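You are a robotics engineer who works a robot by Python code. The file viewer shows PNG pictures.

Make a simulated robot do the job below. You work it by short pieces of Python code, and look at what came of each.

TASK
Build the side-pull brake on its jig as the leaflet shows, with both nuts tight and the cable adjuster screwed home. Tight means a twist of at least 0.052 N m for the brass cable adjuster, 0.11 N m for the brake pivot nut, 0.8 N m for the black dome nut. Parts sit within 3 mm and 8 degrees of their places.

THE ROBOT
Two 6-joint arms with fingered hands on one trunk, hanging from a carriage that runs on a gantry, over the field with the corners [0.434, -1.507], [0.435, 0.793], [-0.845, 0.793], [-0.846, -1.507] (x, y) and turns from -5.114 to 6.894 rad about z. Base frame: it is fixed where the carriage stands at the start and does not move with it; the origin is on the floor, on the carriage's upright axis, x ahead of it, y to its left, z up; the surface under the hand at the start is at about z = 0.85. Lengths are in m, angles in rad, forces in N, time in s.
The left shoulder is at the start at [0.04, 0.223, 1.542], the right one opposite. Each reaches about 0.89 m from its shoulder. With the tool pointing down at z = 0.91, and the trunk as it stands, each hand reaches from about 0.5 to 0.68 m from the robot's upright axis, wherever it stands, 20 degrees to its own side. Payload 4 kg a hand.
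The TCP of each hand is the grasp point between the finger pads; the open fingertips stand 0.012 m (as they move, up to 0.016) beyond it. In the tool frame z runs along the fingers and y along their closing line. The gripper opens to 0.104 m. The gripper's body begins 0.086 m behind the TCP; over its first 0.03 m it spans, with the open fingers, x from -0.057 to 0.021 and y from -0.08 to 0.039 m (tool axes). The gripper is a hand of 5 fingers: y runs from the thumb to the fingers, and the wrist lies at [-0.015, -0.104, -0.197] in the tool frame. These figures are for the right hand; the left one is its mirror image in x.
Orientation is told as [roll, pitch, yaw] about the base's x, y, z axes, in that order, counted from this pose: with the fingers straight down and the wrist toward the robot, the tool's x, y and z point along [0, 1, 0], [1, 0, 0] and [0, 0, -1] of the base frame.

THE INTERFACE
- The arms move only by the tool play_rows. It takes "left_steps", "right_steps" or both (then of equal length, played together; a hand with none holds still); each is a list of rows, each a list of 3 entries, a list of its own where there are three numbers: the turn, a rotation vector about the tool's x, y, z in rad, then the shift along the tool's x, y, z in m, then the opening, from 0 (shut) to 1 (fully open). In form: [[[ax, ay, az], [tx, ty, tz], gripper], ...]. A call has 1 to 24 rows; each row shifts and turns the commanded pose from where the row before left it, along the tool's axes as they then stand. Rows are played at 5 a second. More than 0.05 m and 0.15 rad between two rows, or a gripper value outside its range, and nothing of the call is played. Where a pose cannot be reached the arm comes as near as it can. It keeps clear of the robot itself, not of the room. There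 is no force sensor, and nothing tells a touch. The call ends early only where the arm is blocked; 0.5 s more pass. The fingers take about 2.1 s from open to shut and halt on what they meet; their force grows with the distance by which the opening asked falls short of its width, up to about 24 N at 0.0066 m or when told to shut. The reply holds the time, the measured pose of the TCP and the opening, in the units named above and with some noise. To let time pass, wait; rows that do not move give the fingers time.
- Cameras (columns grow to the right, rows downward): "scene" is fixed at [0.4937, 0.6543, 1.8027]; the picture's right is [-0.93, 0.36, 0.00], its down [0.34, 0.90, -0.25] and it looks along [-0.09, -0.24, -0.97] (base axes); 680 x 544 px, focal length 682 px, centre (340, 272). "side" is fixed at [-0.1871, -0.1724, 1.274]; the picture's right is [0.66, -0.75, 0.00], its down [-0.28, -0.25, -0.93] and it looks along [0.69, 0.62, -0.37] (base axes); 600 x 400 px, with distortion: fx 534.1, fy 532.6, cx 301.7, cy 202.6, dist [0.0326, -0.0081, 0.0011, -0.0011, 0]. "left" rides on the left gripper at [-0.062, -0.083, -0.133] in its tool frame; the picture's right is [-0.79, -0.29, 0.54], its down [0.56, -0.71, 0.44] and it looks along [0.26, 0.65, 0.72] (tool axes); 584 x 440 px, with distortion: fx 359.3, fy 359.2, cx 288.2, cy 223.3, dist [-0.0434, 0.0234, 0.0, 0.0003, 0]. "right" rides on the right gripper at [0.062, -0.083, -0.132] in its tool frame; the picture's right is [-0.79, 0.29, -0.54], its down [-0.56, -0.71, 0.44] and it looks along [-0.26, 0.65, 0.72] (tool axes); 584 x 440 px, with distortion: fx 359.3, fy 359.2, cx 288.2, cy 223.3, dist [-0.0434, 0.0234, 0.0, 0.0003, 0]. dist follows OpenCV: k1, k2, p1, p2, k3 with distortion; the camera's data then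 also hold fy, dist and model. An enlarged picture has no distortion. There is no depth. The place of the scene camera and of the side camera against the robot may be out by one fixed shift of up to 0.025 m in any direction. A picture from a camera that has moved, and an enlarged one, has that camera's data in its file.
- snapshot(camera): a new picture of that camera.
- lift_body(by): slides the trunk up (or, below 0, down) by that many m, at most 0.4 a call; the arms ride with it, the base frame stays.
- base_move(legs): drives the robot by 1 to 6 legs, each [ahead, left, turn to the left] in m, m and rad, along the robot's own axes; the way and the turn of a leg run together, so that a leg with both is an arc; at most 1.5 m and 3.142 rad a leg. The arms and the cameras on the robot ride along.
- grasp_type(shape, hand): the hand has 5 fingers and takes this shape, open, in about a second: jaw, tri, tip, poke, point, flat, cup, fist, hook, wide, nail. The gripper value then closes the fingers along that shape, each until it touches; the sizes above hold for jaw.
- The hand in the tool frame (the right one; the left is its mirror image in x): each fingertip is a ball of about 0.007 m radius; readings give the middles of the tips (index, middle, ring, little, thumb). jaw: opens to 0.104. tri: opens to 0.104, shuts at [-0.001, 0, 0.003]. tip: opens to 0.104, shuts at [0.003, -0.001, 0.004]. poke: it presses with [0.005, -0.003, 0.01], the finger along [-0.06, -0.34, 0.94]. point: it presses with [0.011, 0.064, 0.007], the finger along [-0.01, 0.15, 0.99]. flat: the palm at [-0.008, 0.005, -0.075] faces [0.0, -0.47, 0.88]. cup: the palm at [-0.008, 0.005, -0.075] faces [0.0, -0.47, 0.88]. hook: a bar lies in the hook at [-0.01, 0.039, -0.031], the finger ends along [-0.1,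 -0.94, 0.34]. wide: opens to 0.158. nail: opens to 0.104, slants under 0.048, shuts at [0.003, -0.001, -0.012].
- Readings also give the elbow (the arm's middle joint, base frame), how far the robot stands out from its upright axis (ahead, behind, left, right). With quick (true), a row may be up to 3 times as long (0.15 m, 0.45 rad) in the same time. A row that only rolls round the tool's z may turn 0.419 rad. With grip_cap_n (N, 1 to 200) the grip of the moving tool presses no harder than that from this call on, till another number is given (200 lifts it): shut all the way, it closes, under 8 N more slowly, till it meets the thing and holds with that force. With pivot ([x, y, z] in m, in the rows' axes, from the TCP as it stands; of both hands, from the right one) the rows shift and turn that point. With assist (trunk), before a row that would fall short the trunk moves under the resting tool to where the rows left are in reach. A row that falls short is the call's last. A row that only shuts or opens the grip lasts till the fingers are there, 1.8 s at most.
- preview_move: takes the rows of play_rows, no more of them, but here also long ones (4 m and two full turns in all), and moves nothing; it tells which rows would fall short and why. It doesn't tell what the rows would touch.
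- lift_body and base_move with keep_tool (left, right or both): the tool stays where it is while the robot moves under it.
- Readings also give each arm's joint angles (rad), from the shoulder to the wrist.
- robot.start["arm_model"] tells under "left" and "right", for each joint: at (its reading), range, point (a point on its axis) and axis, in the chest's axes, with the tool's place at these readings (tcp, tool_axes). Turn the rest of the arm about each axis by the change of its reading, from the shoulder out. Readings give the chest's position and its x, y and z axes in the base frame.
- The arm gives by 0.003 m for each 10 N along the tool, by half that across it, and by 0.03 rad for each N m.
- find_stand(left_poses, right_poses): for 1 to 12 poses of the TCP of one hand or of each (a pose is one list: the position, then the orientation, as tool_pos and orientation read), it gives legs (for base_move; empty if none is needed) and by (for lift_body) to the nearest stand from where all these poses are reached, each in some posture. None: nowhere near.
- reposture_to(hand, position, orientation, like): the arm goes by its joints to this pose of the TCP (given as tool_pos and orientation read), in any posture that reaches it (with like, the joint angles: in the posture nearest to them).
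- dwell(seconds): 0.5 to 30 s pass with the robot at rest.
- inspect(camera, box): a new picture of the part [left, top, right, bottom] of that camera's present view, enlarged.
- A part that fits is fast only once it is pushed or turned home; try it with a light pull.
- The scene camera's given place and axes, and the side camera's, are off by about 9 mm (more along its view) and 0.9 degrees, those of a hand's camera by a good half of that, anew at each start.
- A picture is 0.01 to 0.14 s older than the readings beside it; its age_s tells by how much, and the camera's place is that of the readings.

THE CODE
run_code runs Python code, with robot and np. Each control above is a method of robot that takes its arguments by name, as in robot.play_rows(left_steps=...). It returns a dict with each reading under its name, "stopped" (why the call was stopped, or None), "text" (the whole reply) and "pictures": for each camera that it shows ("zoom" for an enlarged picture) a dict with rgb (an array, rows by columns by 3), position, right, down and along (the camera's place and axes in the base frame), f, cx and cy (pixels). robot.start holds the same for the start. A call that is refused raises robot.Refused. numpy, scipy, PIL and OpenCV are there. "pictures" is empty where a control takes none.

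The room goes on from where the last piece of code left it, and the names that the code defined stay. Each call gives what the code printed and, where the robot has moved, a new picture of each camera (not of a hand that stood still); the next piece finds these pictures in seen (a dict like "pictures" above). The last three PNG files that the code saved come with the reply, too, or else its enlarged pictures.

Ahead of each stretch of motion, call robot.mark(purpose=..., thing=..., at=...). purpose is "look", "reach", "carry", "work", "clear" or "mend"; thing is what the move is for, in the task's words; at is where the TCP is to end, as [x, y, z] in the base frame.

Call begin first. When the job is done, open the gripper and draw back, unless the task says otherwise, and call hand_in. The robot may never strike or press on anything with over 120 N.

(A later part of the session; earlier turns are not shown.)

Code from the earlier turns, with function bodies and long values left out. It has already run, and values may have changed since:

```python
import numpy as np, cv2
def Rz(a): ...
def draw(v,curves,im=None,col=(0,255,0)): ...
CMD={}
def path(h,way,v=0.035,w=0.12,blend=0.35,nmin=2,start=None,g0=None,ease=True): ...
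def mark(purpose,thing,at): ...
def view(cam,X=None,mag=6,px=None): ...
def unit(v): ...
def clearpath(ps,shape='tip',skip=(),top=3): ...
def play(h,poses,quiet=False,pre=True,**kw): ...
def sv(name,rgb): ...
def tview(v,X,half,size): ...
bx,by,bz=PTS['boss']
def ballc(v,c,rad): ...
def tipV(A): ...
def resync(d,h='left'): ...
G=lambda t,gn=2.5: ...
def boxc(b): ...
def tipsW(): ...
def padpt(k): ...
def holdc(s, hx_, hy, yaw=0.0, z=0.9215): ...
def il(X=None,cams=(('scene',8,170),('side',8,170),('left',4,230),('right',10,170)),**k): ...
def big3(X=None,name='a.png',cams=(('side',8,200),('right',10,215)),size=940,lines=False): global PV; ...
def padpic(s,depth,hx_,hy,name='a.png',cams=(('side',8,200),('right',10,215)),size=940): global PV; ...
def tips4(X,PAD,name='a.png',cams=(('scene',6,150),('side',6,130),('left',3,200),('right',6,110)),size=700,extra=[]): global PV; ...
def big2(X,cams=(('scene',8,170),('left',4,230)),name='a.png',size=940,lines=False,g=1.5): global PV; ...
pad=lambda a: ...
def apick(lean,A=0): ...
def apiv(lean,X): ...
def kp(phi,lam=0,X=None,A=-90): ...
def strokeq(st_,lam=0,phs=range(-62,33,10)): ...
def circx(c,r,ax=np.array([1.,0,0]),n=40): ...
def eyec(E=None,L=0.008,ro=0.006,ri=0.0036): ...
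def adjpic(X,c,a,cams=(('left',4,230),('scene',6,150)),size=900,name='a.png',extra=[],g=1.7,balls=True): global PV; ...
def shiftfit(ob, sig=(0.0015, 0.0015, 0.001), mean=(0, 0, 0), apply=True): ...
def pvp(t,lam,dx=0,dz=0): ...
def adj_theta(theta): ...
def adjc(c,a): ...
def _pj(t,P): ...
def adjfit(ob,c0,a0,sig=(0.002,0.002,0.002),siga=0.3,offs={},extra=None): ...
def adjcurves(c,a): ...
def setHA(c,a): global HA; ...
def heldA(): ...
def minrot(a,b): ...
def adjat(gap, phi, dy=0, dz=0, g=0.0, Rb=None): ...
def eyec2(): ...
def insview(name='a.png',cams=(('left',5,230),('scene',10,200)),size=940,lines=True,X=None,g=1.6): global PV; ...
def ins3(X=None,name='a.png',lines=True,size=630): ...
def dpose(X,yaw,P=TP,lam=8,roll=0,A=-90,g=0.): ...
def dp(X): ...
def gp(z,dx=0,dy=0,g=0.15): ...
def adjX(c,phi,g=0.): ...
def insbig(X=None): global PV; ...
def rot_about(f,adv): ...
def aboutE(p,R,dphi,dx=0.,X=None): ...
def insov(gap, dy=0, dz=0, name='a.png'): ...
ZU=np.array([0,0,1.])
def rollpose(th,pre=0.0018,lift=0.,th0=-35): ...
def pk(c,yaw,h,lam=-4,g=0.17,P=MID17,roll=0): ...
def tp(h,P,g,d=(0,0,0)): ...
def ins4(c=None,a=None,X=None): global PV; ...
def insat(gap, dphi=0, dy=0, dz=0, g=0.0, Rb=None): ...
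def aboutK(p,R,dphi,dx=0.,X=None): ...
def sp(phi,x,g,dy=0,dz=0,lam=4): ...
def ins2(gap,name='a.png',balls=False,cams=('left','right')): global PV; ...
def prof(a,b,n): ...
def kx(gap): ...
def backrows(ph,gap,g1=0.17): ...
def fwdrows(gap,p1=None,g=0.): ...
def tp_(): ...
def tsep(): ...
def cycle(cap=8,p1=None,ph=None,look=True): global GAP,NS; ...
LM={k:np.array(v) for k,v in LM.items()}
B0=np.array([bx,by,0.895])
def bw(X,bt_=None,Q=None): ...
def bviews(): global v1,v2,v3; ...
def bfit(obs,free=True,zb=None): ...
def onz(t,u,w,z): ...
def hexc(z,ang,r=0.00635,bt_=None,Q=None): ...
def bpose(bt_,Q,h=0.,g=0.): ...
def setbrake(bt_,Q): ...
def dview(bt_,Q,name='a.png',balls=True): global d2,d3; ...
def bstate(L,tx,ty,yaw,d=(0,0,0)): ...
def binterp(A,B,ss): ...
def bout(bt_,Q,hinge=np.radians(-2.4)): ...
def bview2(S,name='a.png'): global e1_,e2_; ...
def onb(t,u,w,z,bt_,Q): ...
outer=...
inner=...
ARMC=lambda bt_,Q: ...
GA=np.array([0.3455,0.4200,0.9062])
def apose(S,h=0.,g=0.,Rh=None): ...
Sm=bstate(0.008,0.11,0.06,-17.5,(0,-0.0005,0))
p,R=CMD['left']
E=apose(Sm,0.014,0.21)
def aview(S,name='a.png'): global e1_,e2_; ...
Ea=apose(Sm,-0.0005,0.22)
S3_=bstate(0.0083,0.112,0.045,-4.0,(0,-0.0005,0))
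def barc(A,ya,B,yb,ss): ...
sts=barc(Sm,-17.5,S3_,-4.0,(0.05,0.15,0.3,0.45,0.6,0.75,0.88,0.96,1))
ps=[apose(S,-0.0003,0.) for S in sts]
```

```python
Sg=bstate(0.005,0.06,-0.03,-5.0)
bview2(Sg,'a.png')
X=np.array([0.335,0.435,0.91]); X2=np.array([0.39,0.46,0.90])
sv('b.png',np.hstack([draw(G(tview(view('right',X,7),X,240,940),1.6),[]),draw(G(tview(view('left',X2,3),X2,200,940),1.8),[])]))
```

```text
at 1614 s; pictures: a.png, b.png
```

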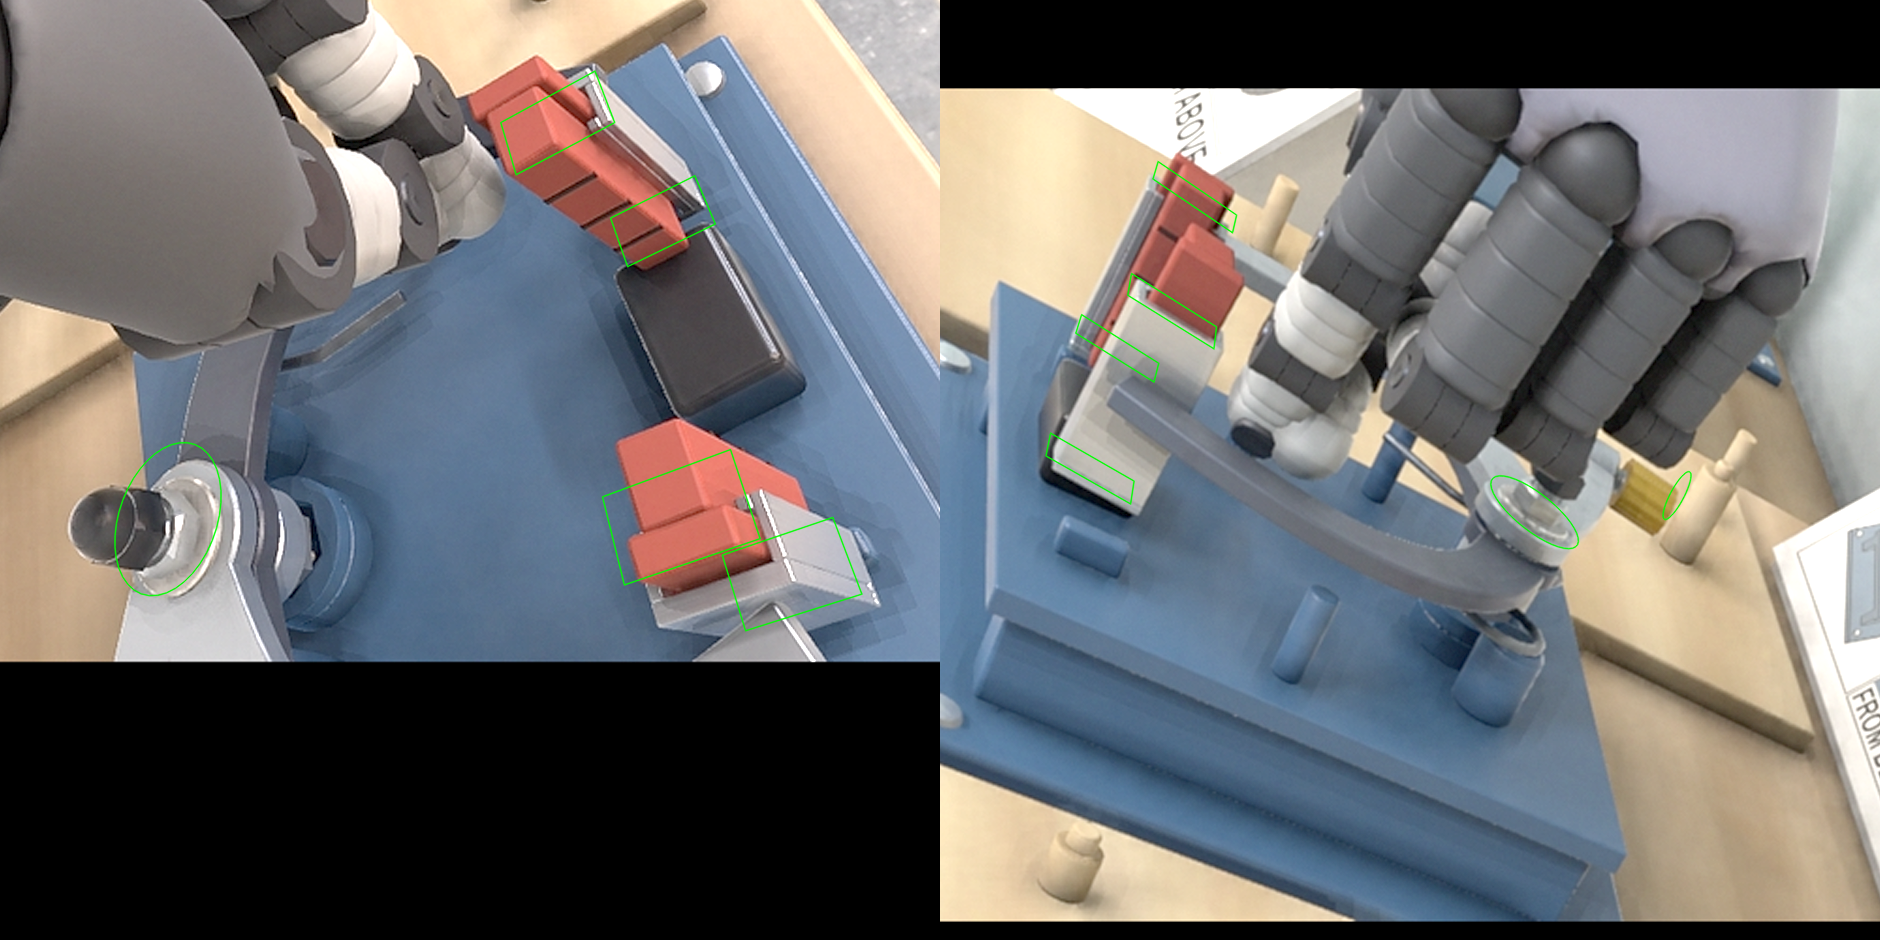

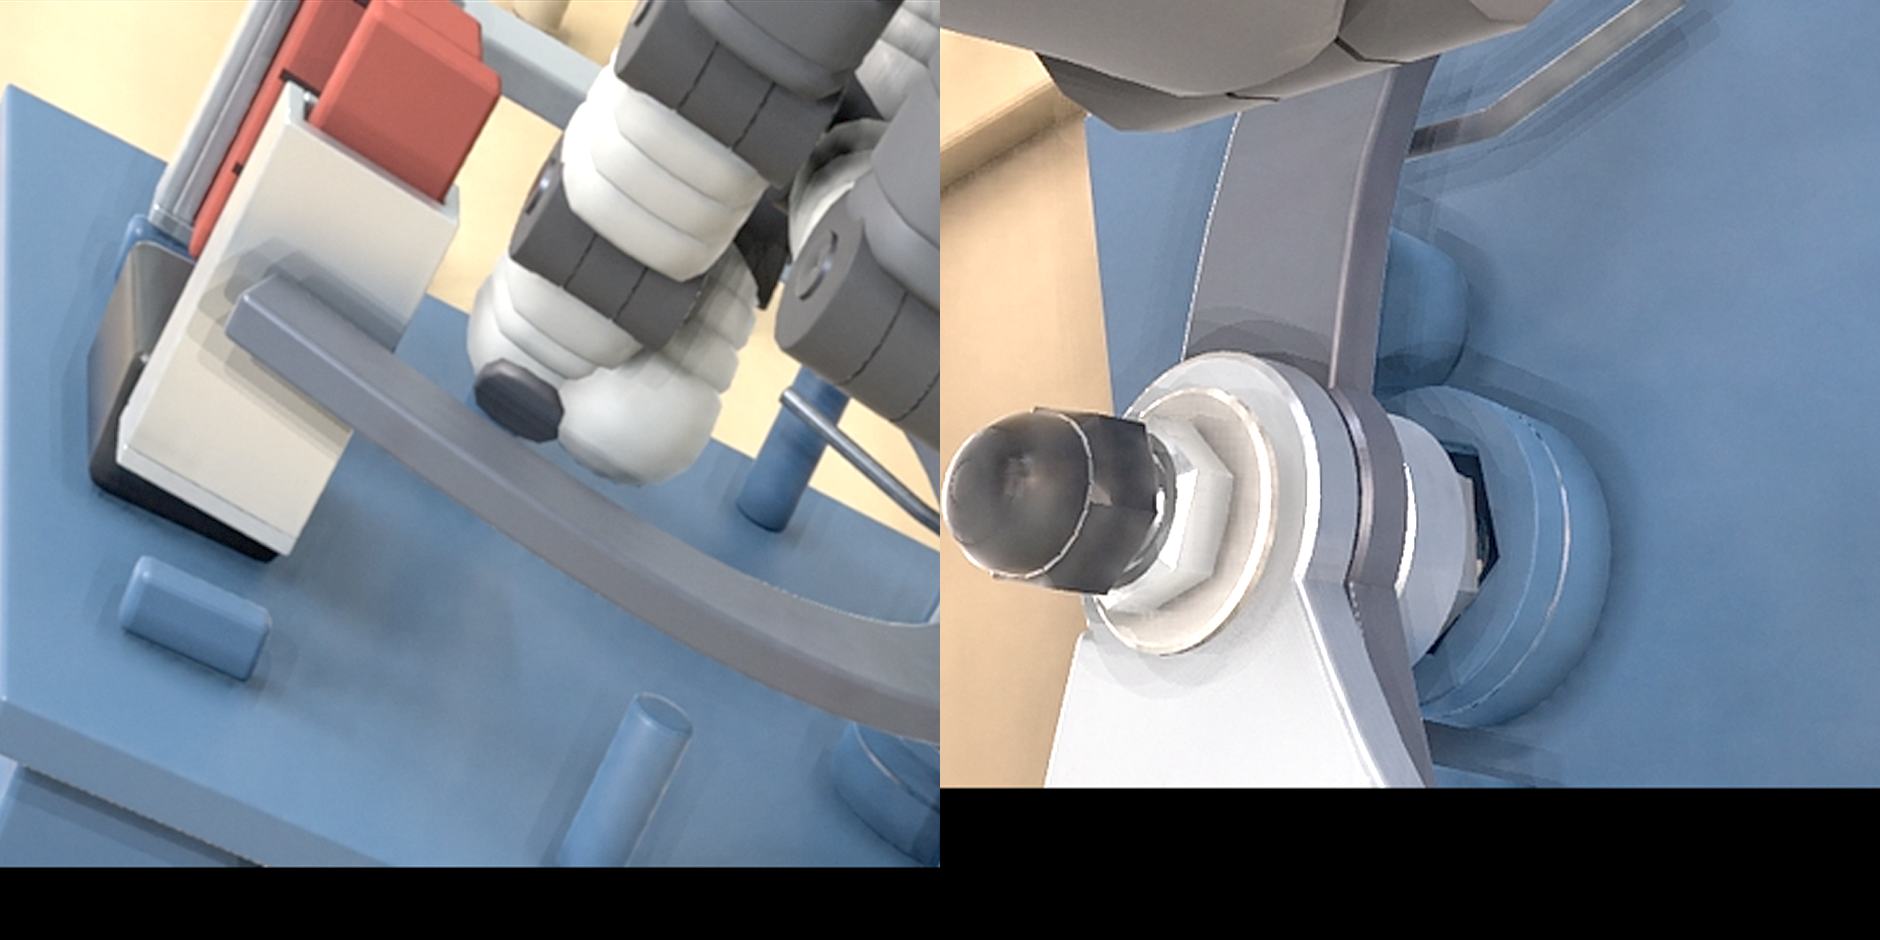

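```python
LM['dFi']=np.array([0.3088,0.4421,0.9215])
obs=[(e2_,'dF',199-2,289-4),(e2_,'dR',282-2,343-4),(e2_,'dFb',113-2,467-4),(e2_,'dRb',201-2,514-4),(e2_,'kn',729-2,515-4),
     (e1_,'dF',590,67),(e1_,'lF',795,584),(e1_,'lR',657,628),(e1_,'lFb',878,604),(e1_,'do',108,527),(e1_,'dFi',607,122)]
bt2,BQ2,bh2=bfit(obs); S4=(bt2,BQ2)
for k,X in dict(dBot=(0.3167,0.4375,0.884),dpad=(0.3167,0.4497,0.886),GA=GA,dome=(bx,by,0.9355)).items(): print(k,bw(X,*S4).round(4),'dz',round((bw(X,*S4)-X)[2]*1e3,1))
for k,X in dict(lBot=(0.3167,0.4919,0.884),lpad=(0.3167,0.475,0.886),eye=(0.4139,0.5227,0.9134)).items():
    Y=bw(B0+Rz(bh2)@(np.array(X)-B0),*S4); print(k,Y.round(4),'dz',round((Y-X)[2]*1e3,1))
sv('a.png',np.hstack([draw(G(t,1.7),bout(*S4,bh2)) for t in (e1_,e2_)]))
```

```text
res [-0.5  0.5  0.1  0.1 -0.  -0.  -0.6 -0.2 -0.9 -0.1 -0.5  0.1 -0.1  0.4 -0.1  0.2 -0.5 -0.  -1.3 -0.2  0.5 -0.2 -0.5 -0.3]
shift [0.5 0.4 4.6] axis [0.058 0.07  0.996] yaw -2.6 hinge -5.3 zb -0.9
dBot [0.3156 0.4409 0.8947] dz 10.7
dpad [0.3163 0.4532 0.8958] dz 9.8
GA [0.3449 0.4237 0.9165] dz 10.3
dome [0.3975 0.4656 0.9399] dz 4.4
lBot [0.3213 0.502  0.8901] dz 6.1
lpad [0.3192 0.4854 0.8934] dz 7.4
eye [0.4233 0.521  0.9123] dz -1.1
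at 1614 s; pictures: a.png
```

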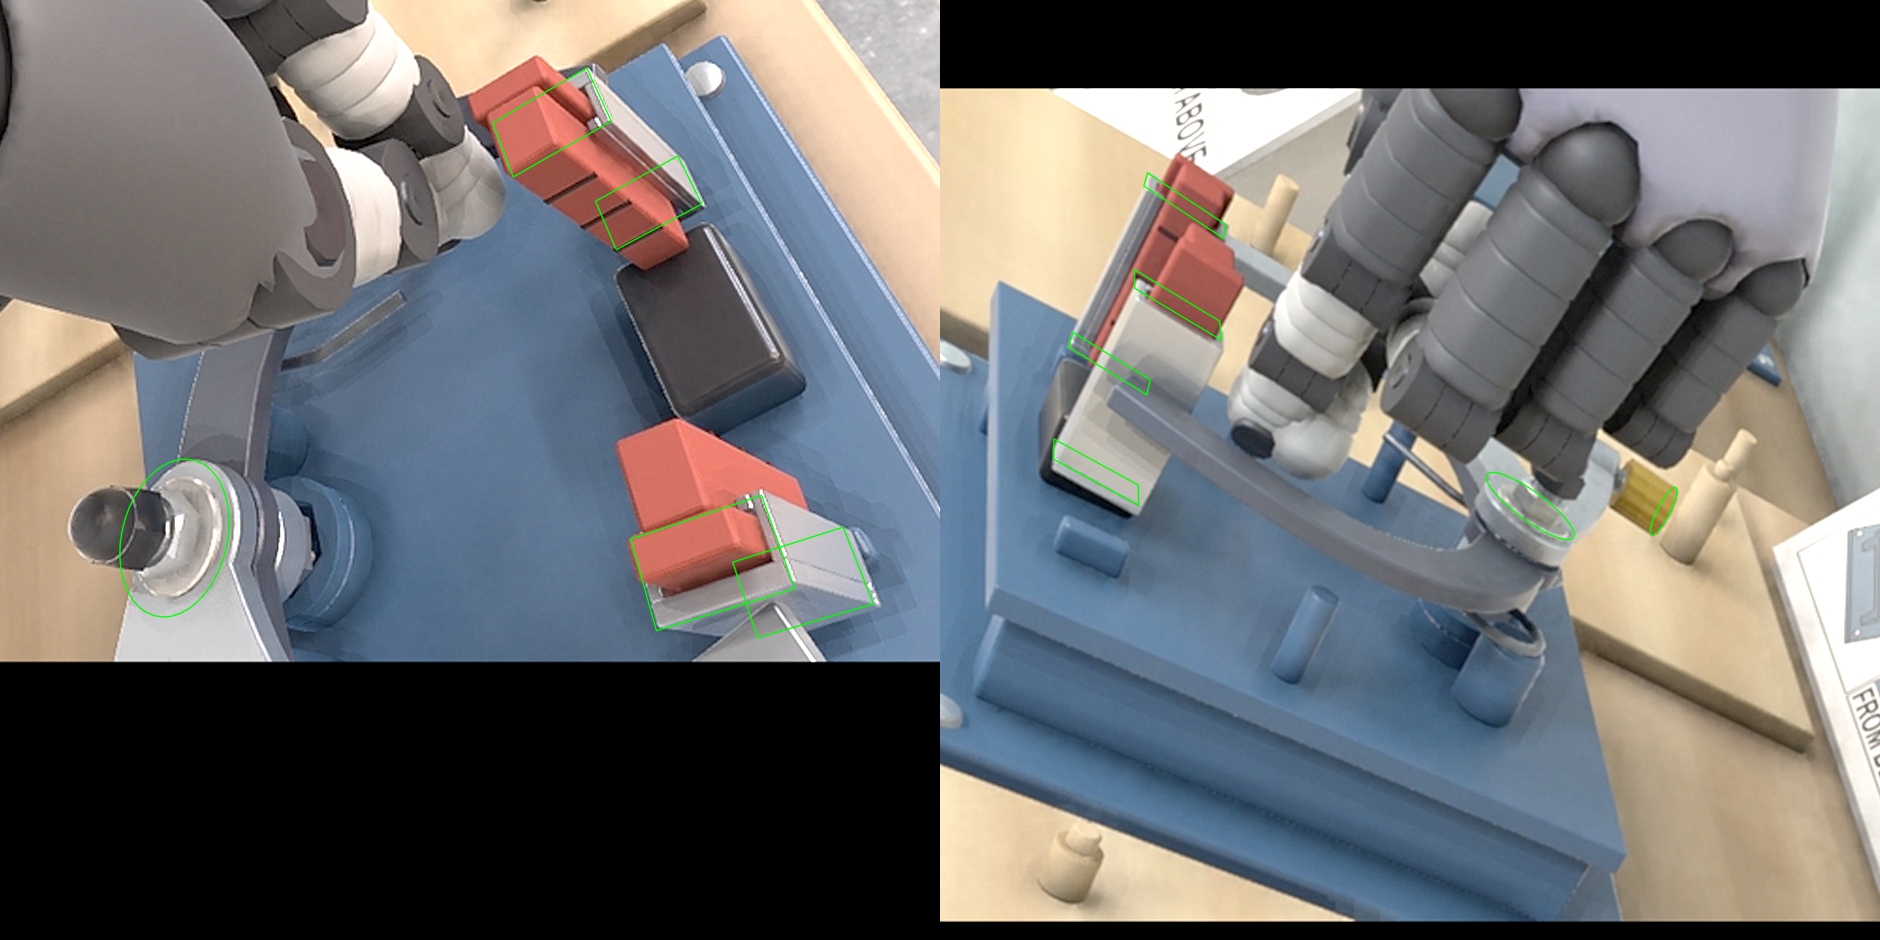

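```python
TH20=np.array([-0.0002,-0.0180,0.003]); RP=Rz(np.radians(85-90))@tipV(-86)
def thp(X,g=0.2,R=RP): return np.asarray(X)-R@TH20,R,g
nI=np.array([0.087,0.996,0]); Ein=bw(GA+nI*0.0057,*S4); print(Ein)
T0=Ein+nI*0.0100+[0,0,0.0008]
setbrake(*S4); p,R=CMD['left']
ps=[(p+[0,0,0.003],R,0.),(p+[0.001,0,0.008],R,0.),(p+[0.002,-0.001,0.011],R,0.2)]
ps+=path('left',[thp(T0+[0,0,0.014]),thp(T0+[0,0,0.004]),thp(T0)],v=0.005,w=0.06,g0=0.2,start=ps[-1][:2])
print(len(ps),clearpath(ps,'tip',(),5))
mark('mend','side-pull brake',ps[-1][0])
r=play('left',ps[:3]+[ps[2]]+ps[3:],grip_cap_n=200); tp_()
aview(S4)
```

```text
[0.3456 0.4293 0.9161]
14 [(-1.6, 'index', 'dk6', 0), (-0.1, 'index', 'dk5', 0), (1.0, 'index', 'dk7', 0), (3.2, 'thumb', 'dk5', 13), (4.3, 'thumb', 'dk6', 13)]
left834 t 1618.3 cmd [0.3516 0.422  0.9199] rpy [ -0.5   0.1 -74.3] w 0.0189 | read-cmd [-2.1 -0.2 -0.2] fk-cmd [ 1.5  1.1 -0. ] rot [-1.  9. -1.] 
[[-7.2, 17.4, 3.8], [0.0, -17.7, 3.3]]
at 1618 s; pictures: scene, left, side, a.png
```

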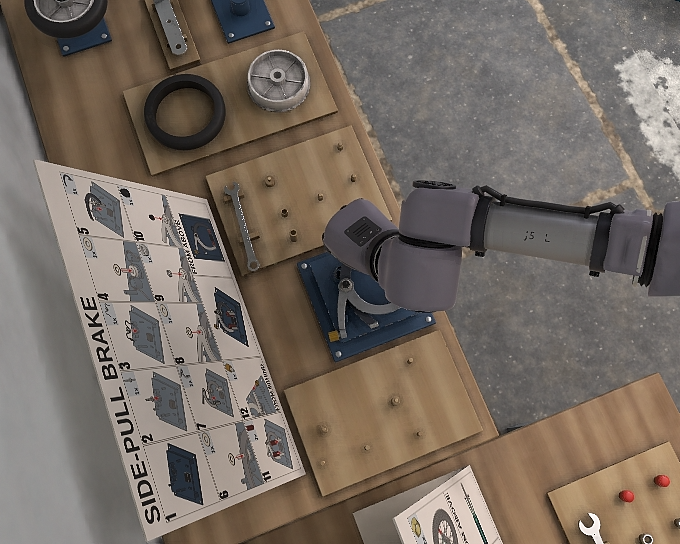

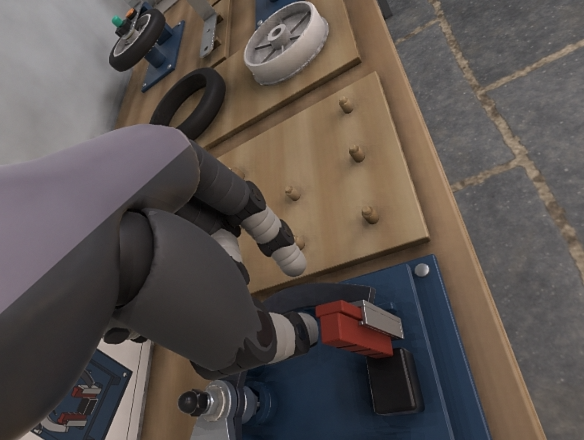

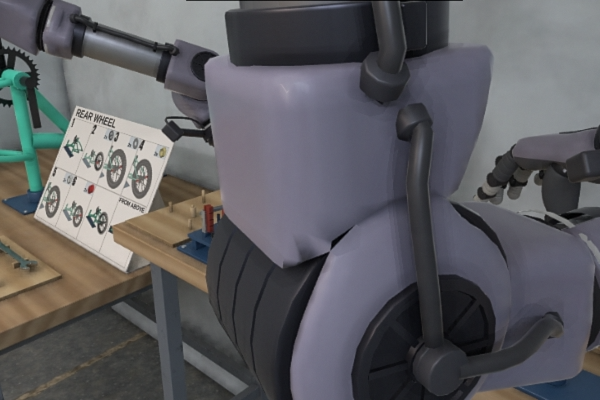

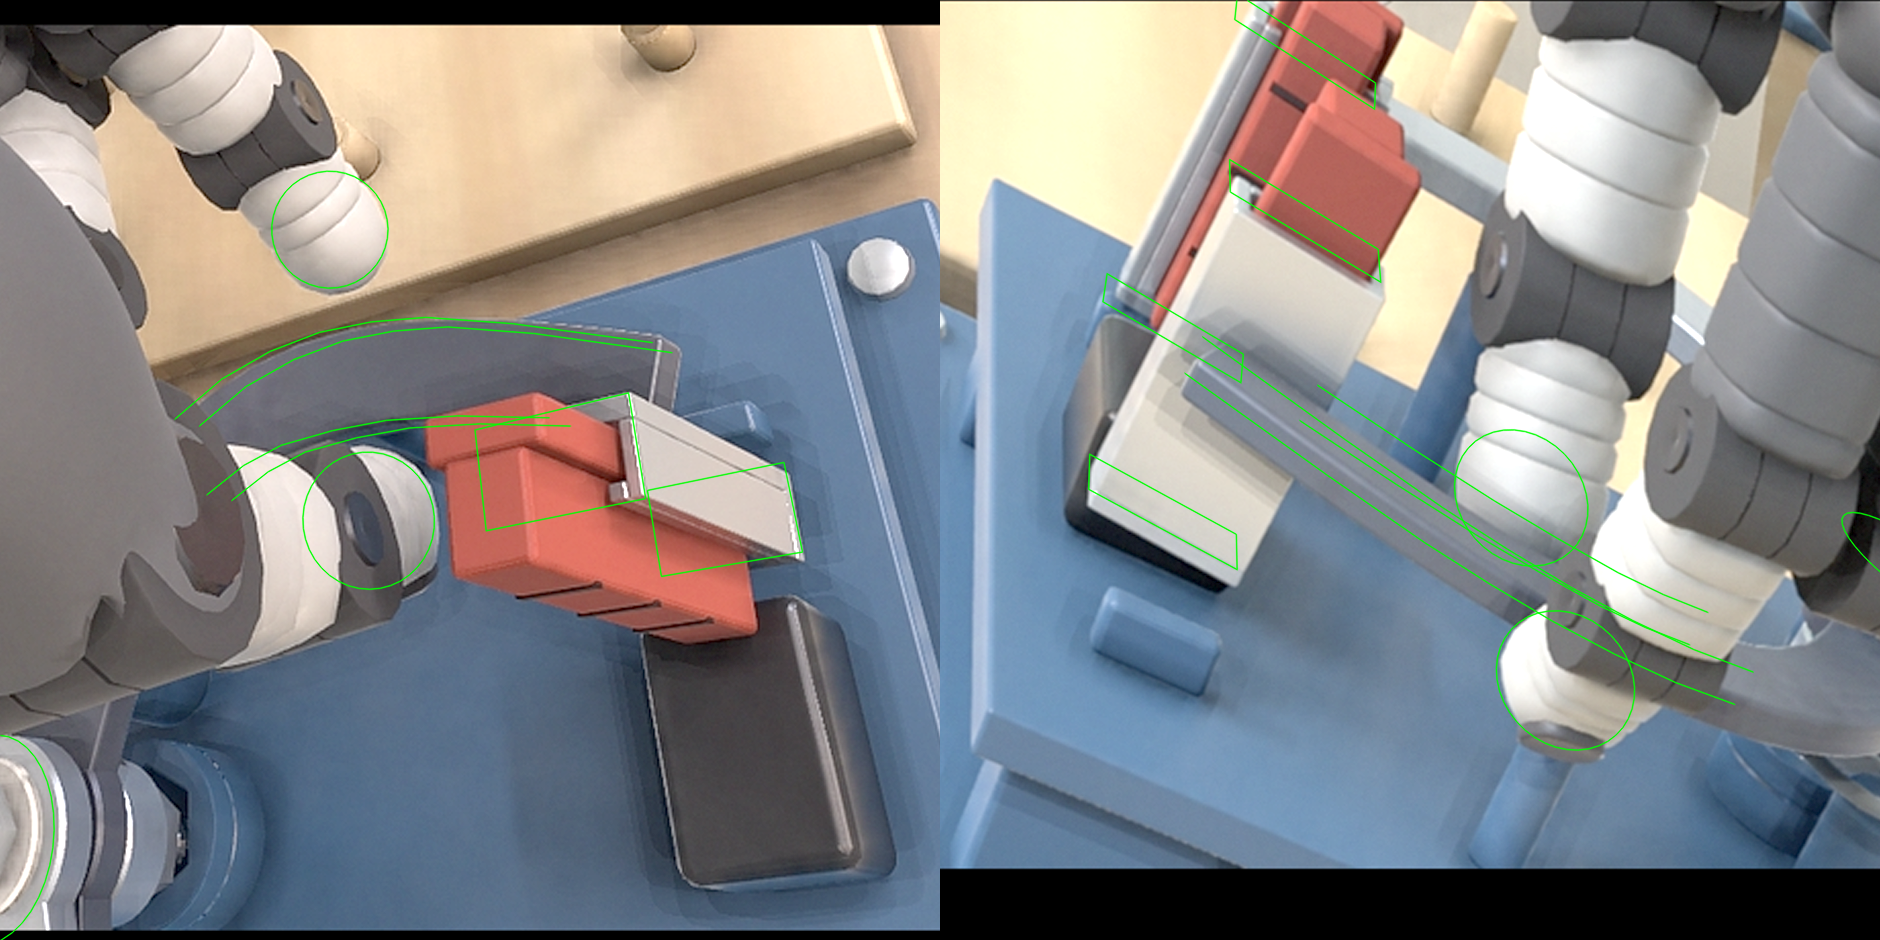

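```python
ps=[thp(T0-nI*d) for d in (0.001,0.002,0.003,0.0038,0.0045,0.0051,0.0056,0.0056)]
r=play('left',ps); tp_()
Sg=bstate(0.004,0.0,-0.03,0.5)
aview(Sg); bview2(Sg,'b.png')
```

```text
left835 t 1620.0 cmd [0.3511 0.4164 0.9199] rpy [ -0.5   0.1 -74.3] w 0.0189 | read-cmd [-1.  -0.  -0.3] fk-cmd [ 0.6  1.3 -0.5] rot [-1.  9. -1.] 
[[-7.2, 17.4, 3.8], [0.0, -17.7, 3.3]]
at 1620 s; pictures: scene, left, side, a.png, b.png
```

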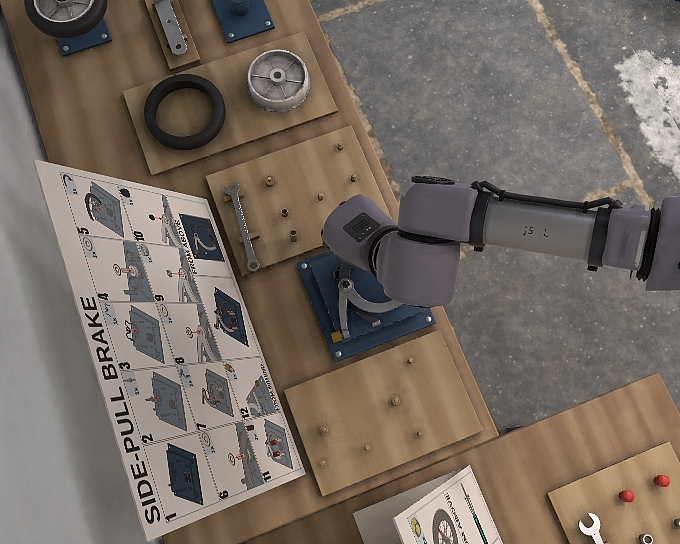

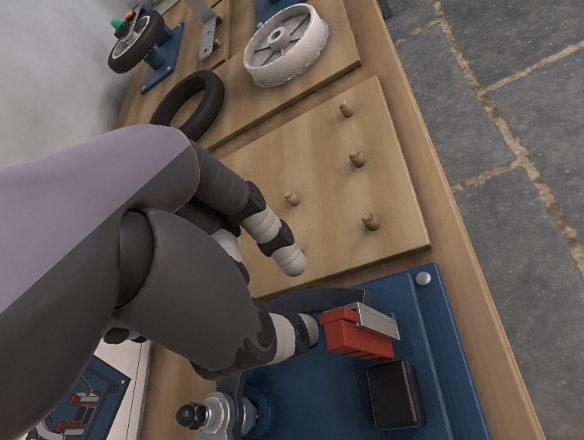

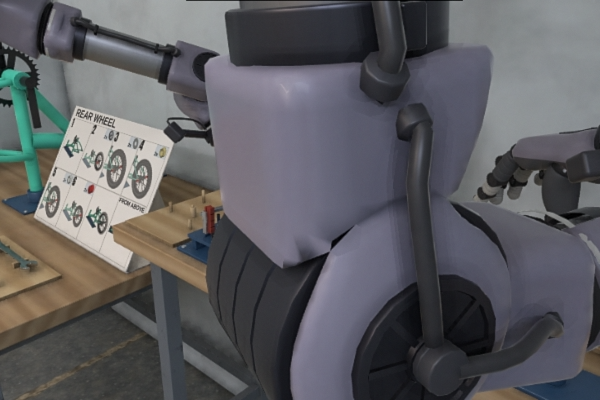

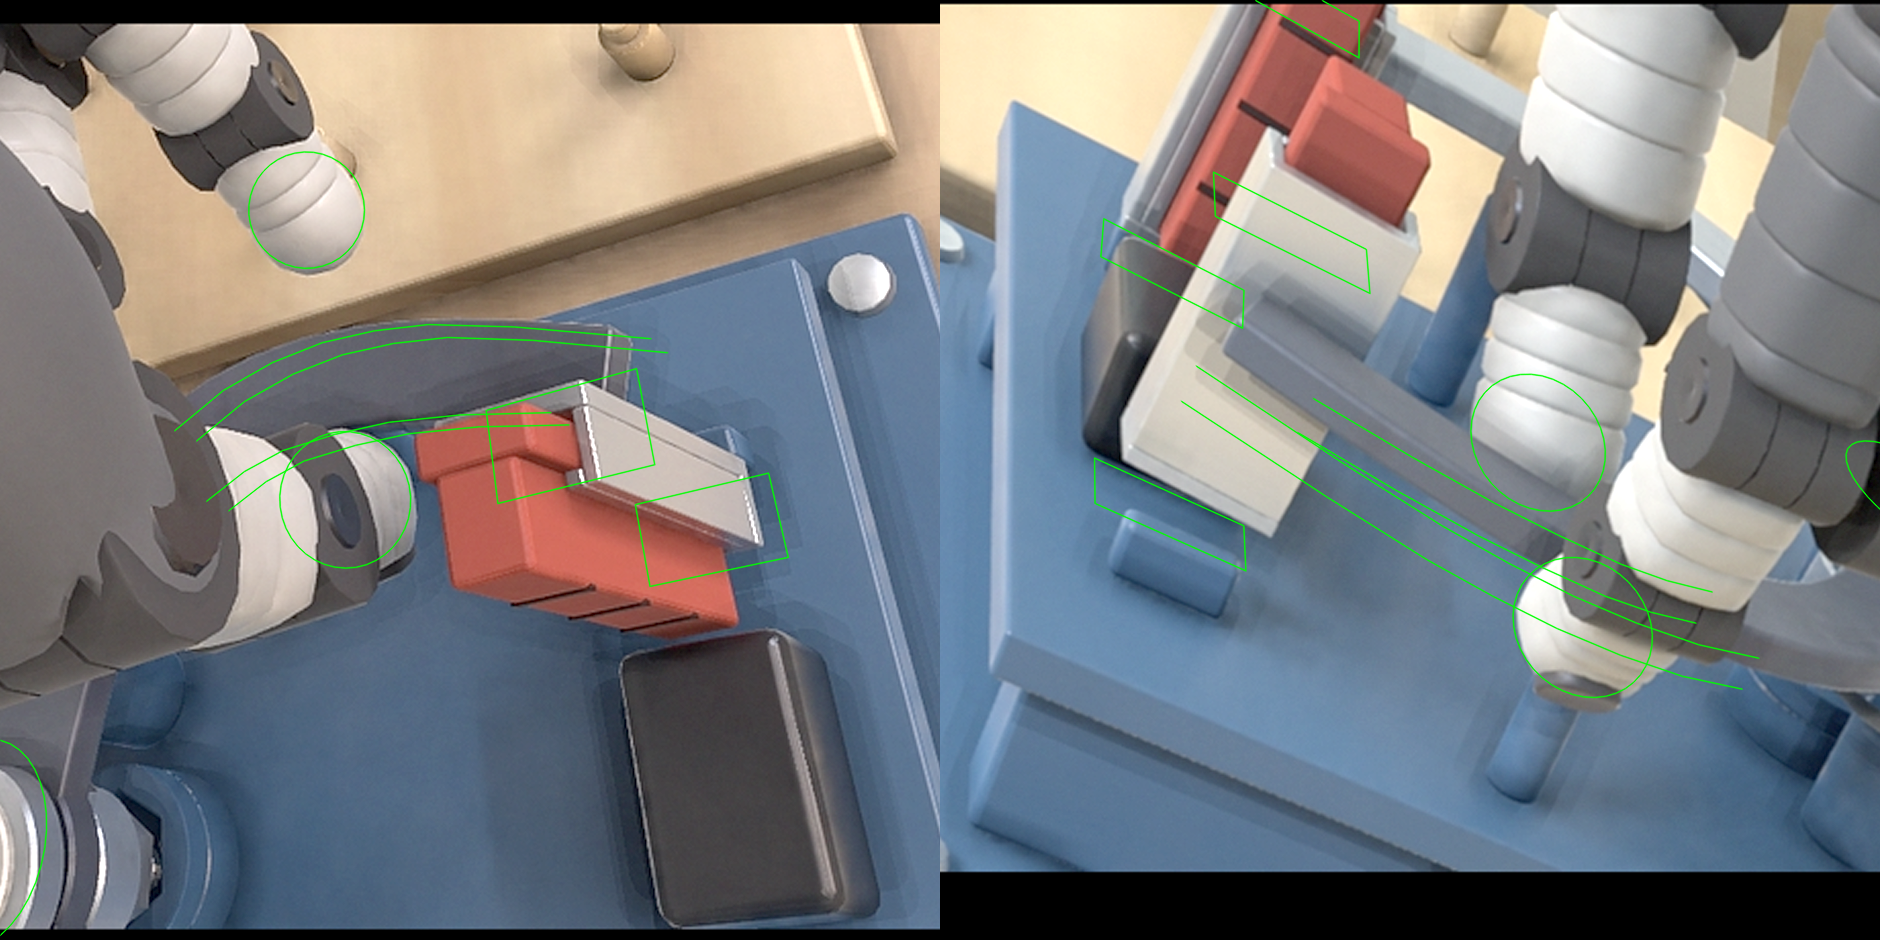

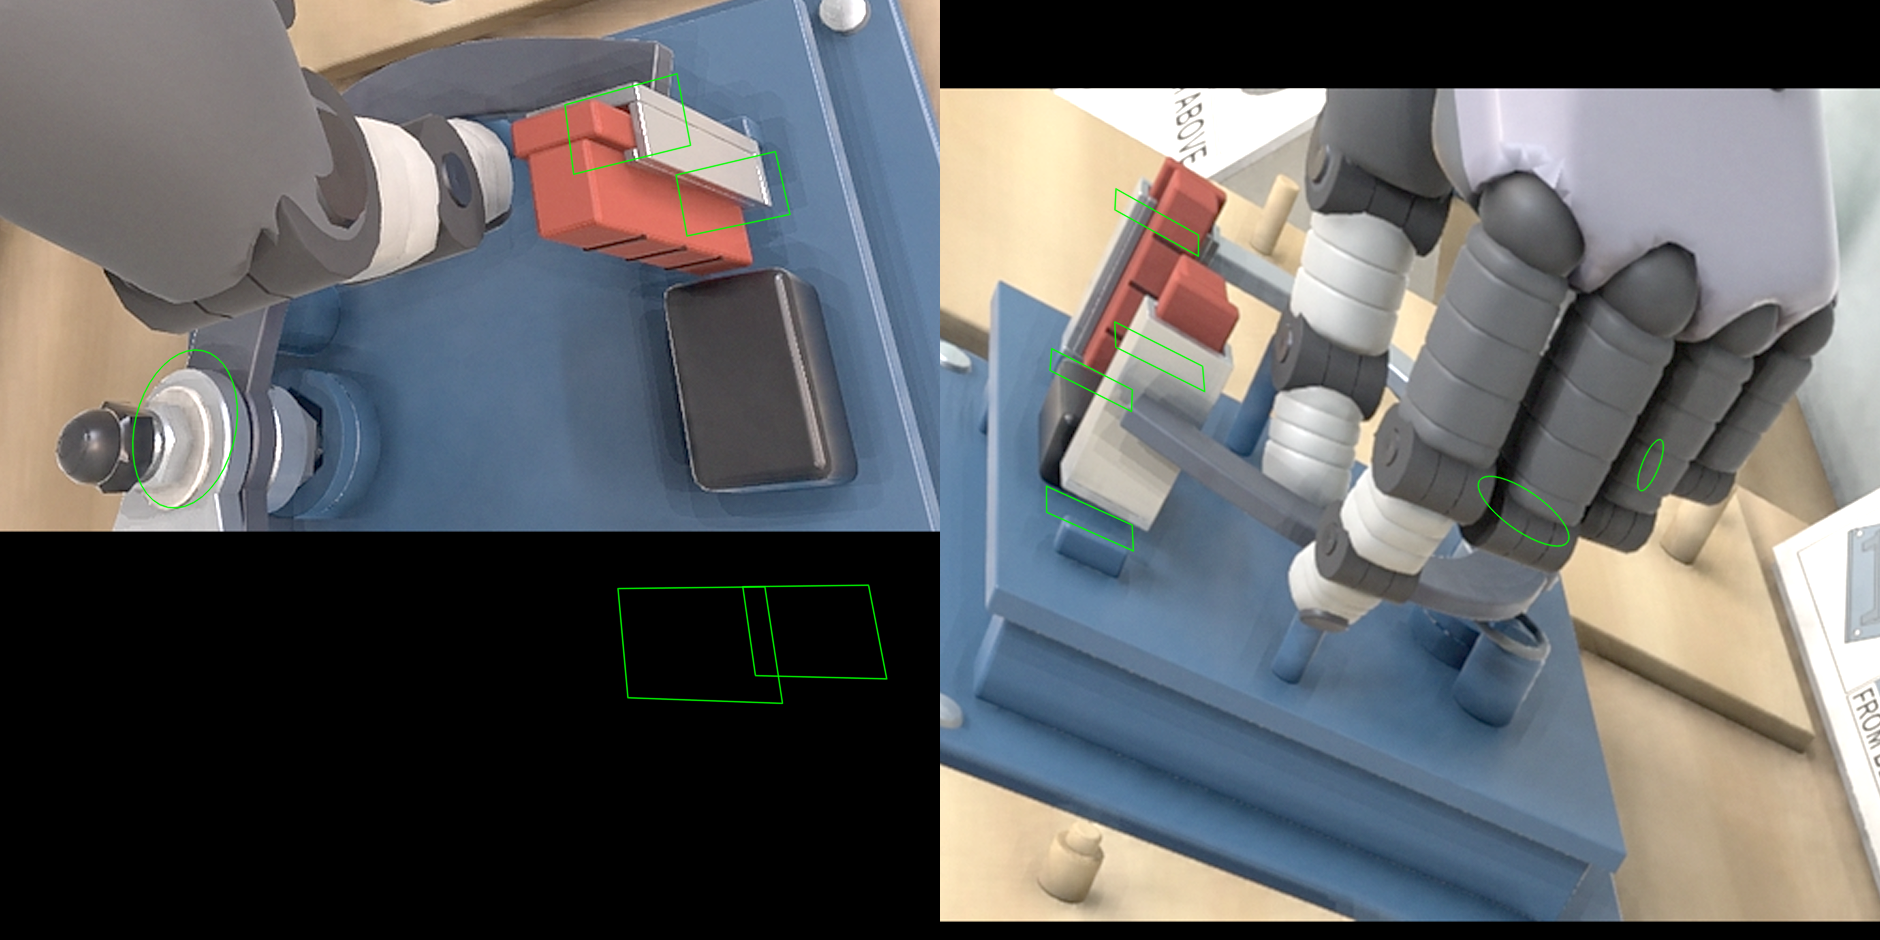

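```python
GL=np.array([0.3455,2*by-0.4200,0.9128]); nO=np.array([-0.087,0.996,0])
def lw(X,S,hg): return bw(B0+Rz(hg)@(np.asarray(X)-B0),*S)
S5=bstate(0.0046,0.058,0.07,1.2); hg5=np.radians(-6.5)
Eout=lw(GL+nO*0.0057,S5,hg5); print(Eout)
T1=Eout+np.array([0,0.0115,0.014])
p,R=CMD['left']; setbrake(*bstate(0.0046,0.058,0.07,-2))
ps=path('left',[(p+[0,0.003,0.016],R,0.2),thp(T1+[0,-0.02,0.006]),thp(T1)],v=0.014,w=0.06,g0=0.2)
print(len(ps),clearpath(ps,'tip',(),5))
mark('mend','side-pull brake',ps[-1][0])
r=play('left',ps); tp_()
def lview(S,hg,name='a.png'):
    global e1_,e2_
    X=np.array([0.335,0.485,0.905]); X2=np.array([0.36,0.47,0.905]); tw=tipsW()
    e1_=tview(view('left',X,1.7),X,240,940); e2_=tview(view('right',X2,4),X2,240,940)
    la=[np.array([lw([x,2*by-y,z],S,hg) for x,y in e]) for e in (outer,inner) for z in (0.915,)]
    sv(name,np.hstack([draw(G(t,1.7),bout(*S,hg)+la+[ballc(t,tw[0],0.007),ballc(t,tw[4],0.007)]) for t in (e1_,e2_)]))
lview(S5,hg5)
```

```text
[0.3514 0.517  0.9162]
10 [(0.2, 'thumb', 'dk5', 0), (1.2, 'thumb', 'dk6', 0), (2.0, 'thumb', 'dk4', 0), (5.4, 'thumb', 'lt5', 7), (5.9, 'thumb', 'lt4', 7)]
left836 t 1622.8 cmd [0.3565 0.5112 0.9332] rpy [ -0.5   0.1 -74.3] w 0.0189 | read-cmd [ 0.5 -0.8  0.6] fk-cmd [ 0.5  0.8 -0.2] rot [-1.  9. -1.] 
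[[-7.2, 17.4, 3.8], [0.0, -17.7, 3.3]]
at 1623 s; pictures: scene, left, side, a.png
```

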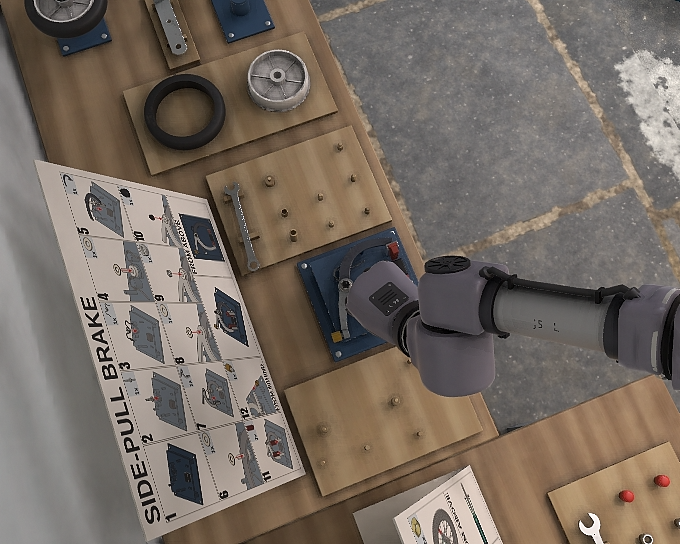

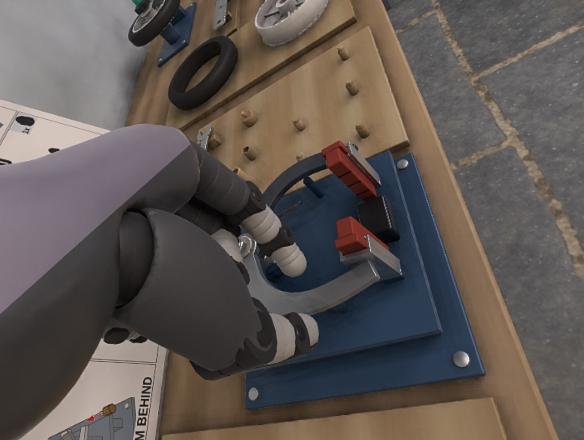

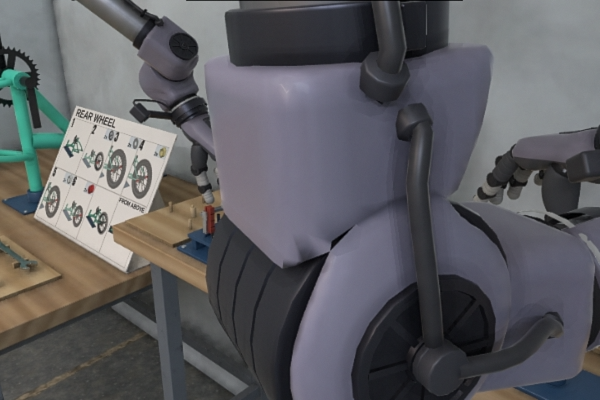

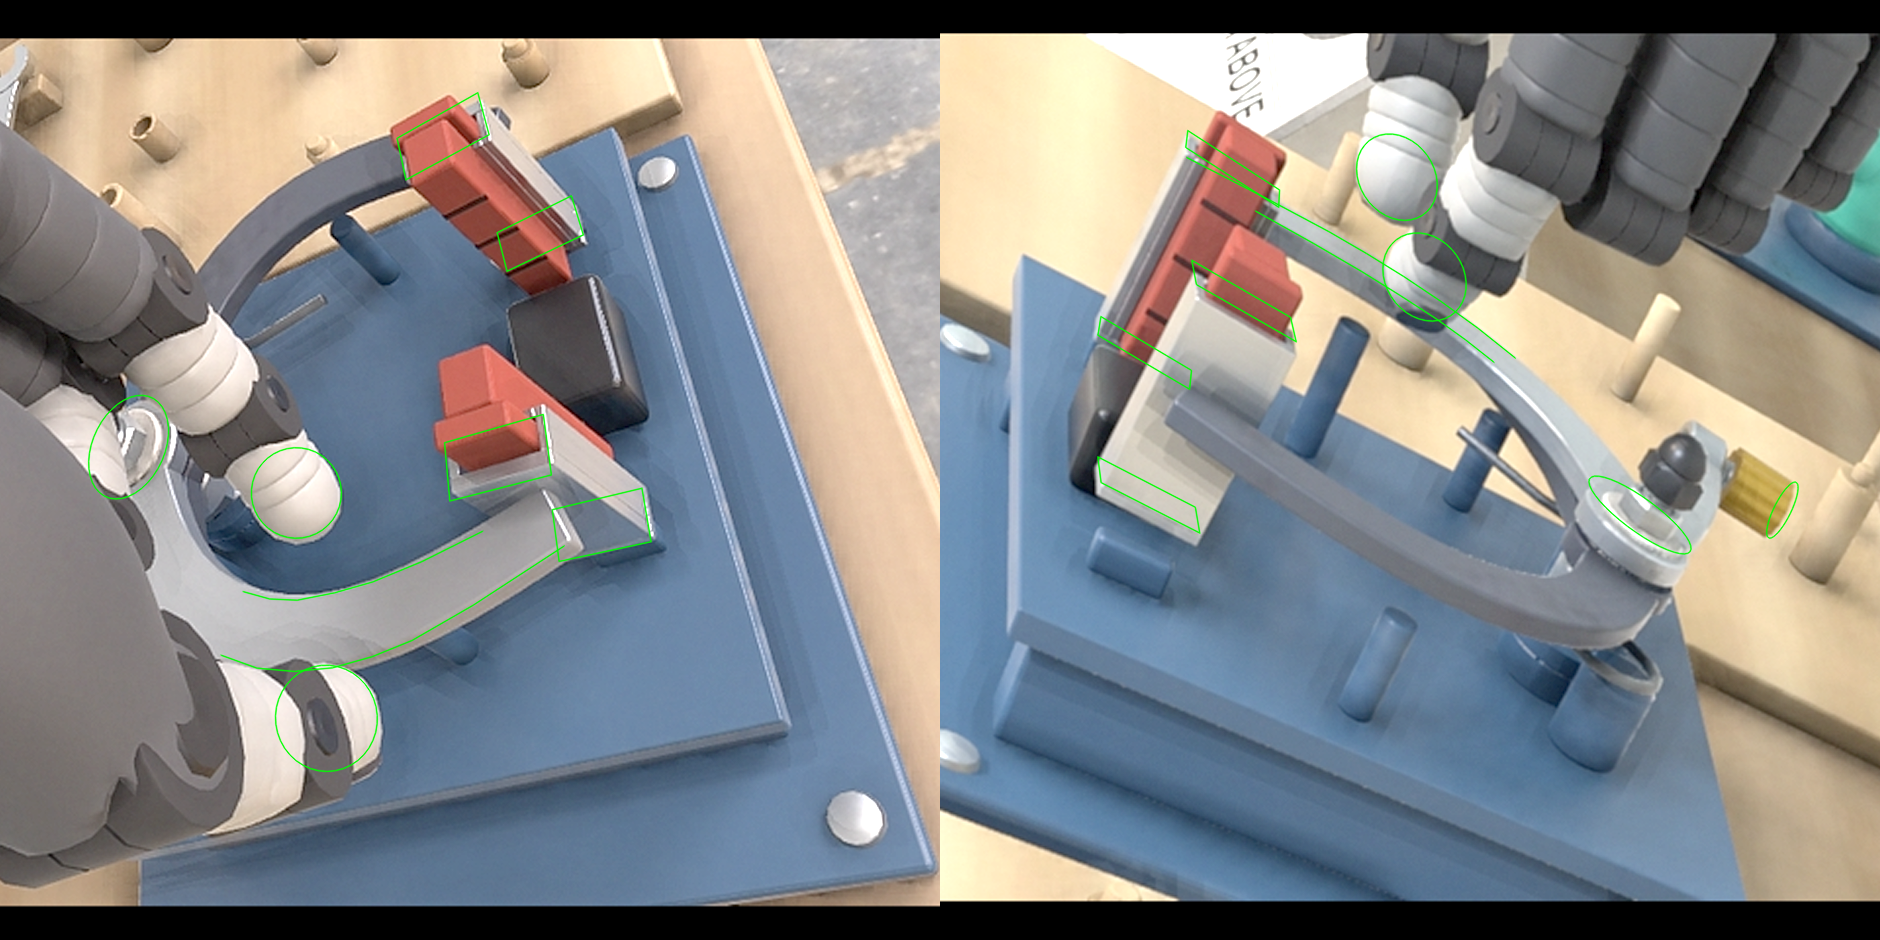

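```python
Eout=lw(GL+nO*0.0057,S5,np.radians(-6.0)); T1=Eout+np.array([-0.0005,0.0098,0.0])
ps=[thp(T1+[0,0.0012,0.010]),thp(T1+[0,0.0008,0.005]),thp(T1+[0,0.0003,0.001]),thp(T1)]+[thp(T1-[0,d,0]) for d in (0.0012,0.0024,0.0034,0.0043,0.0051,0.0058,0.0063,0.0063)]
mark('mend','side-pull brake',ps[-1][0])
r=play('left',ps); tp_()
S6=bstate(0.002,0.02,0.05,3.5)
lview(S6,np.radians(-4.5))
```

```text
left837 t 1625.3 cmd [0.3556 0.5028 0.9193] rpy [ -0.5   0.1 -74.3] w 0.0189 | read-cmd [-0.3  0.9 -0.5] fk-cmd [1.7 1.  0. ] rot [-1.  9. -1.] 
[[-7.2, 17.4, 3.8], [-0.3, -19.0, 3.4]]
at 1627 s; pictures: scene, left, side, a.png
```

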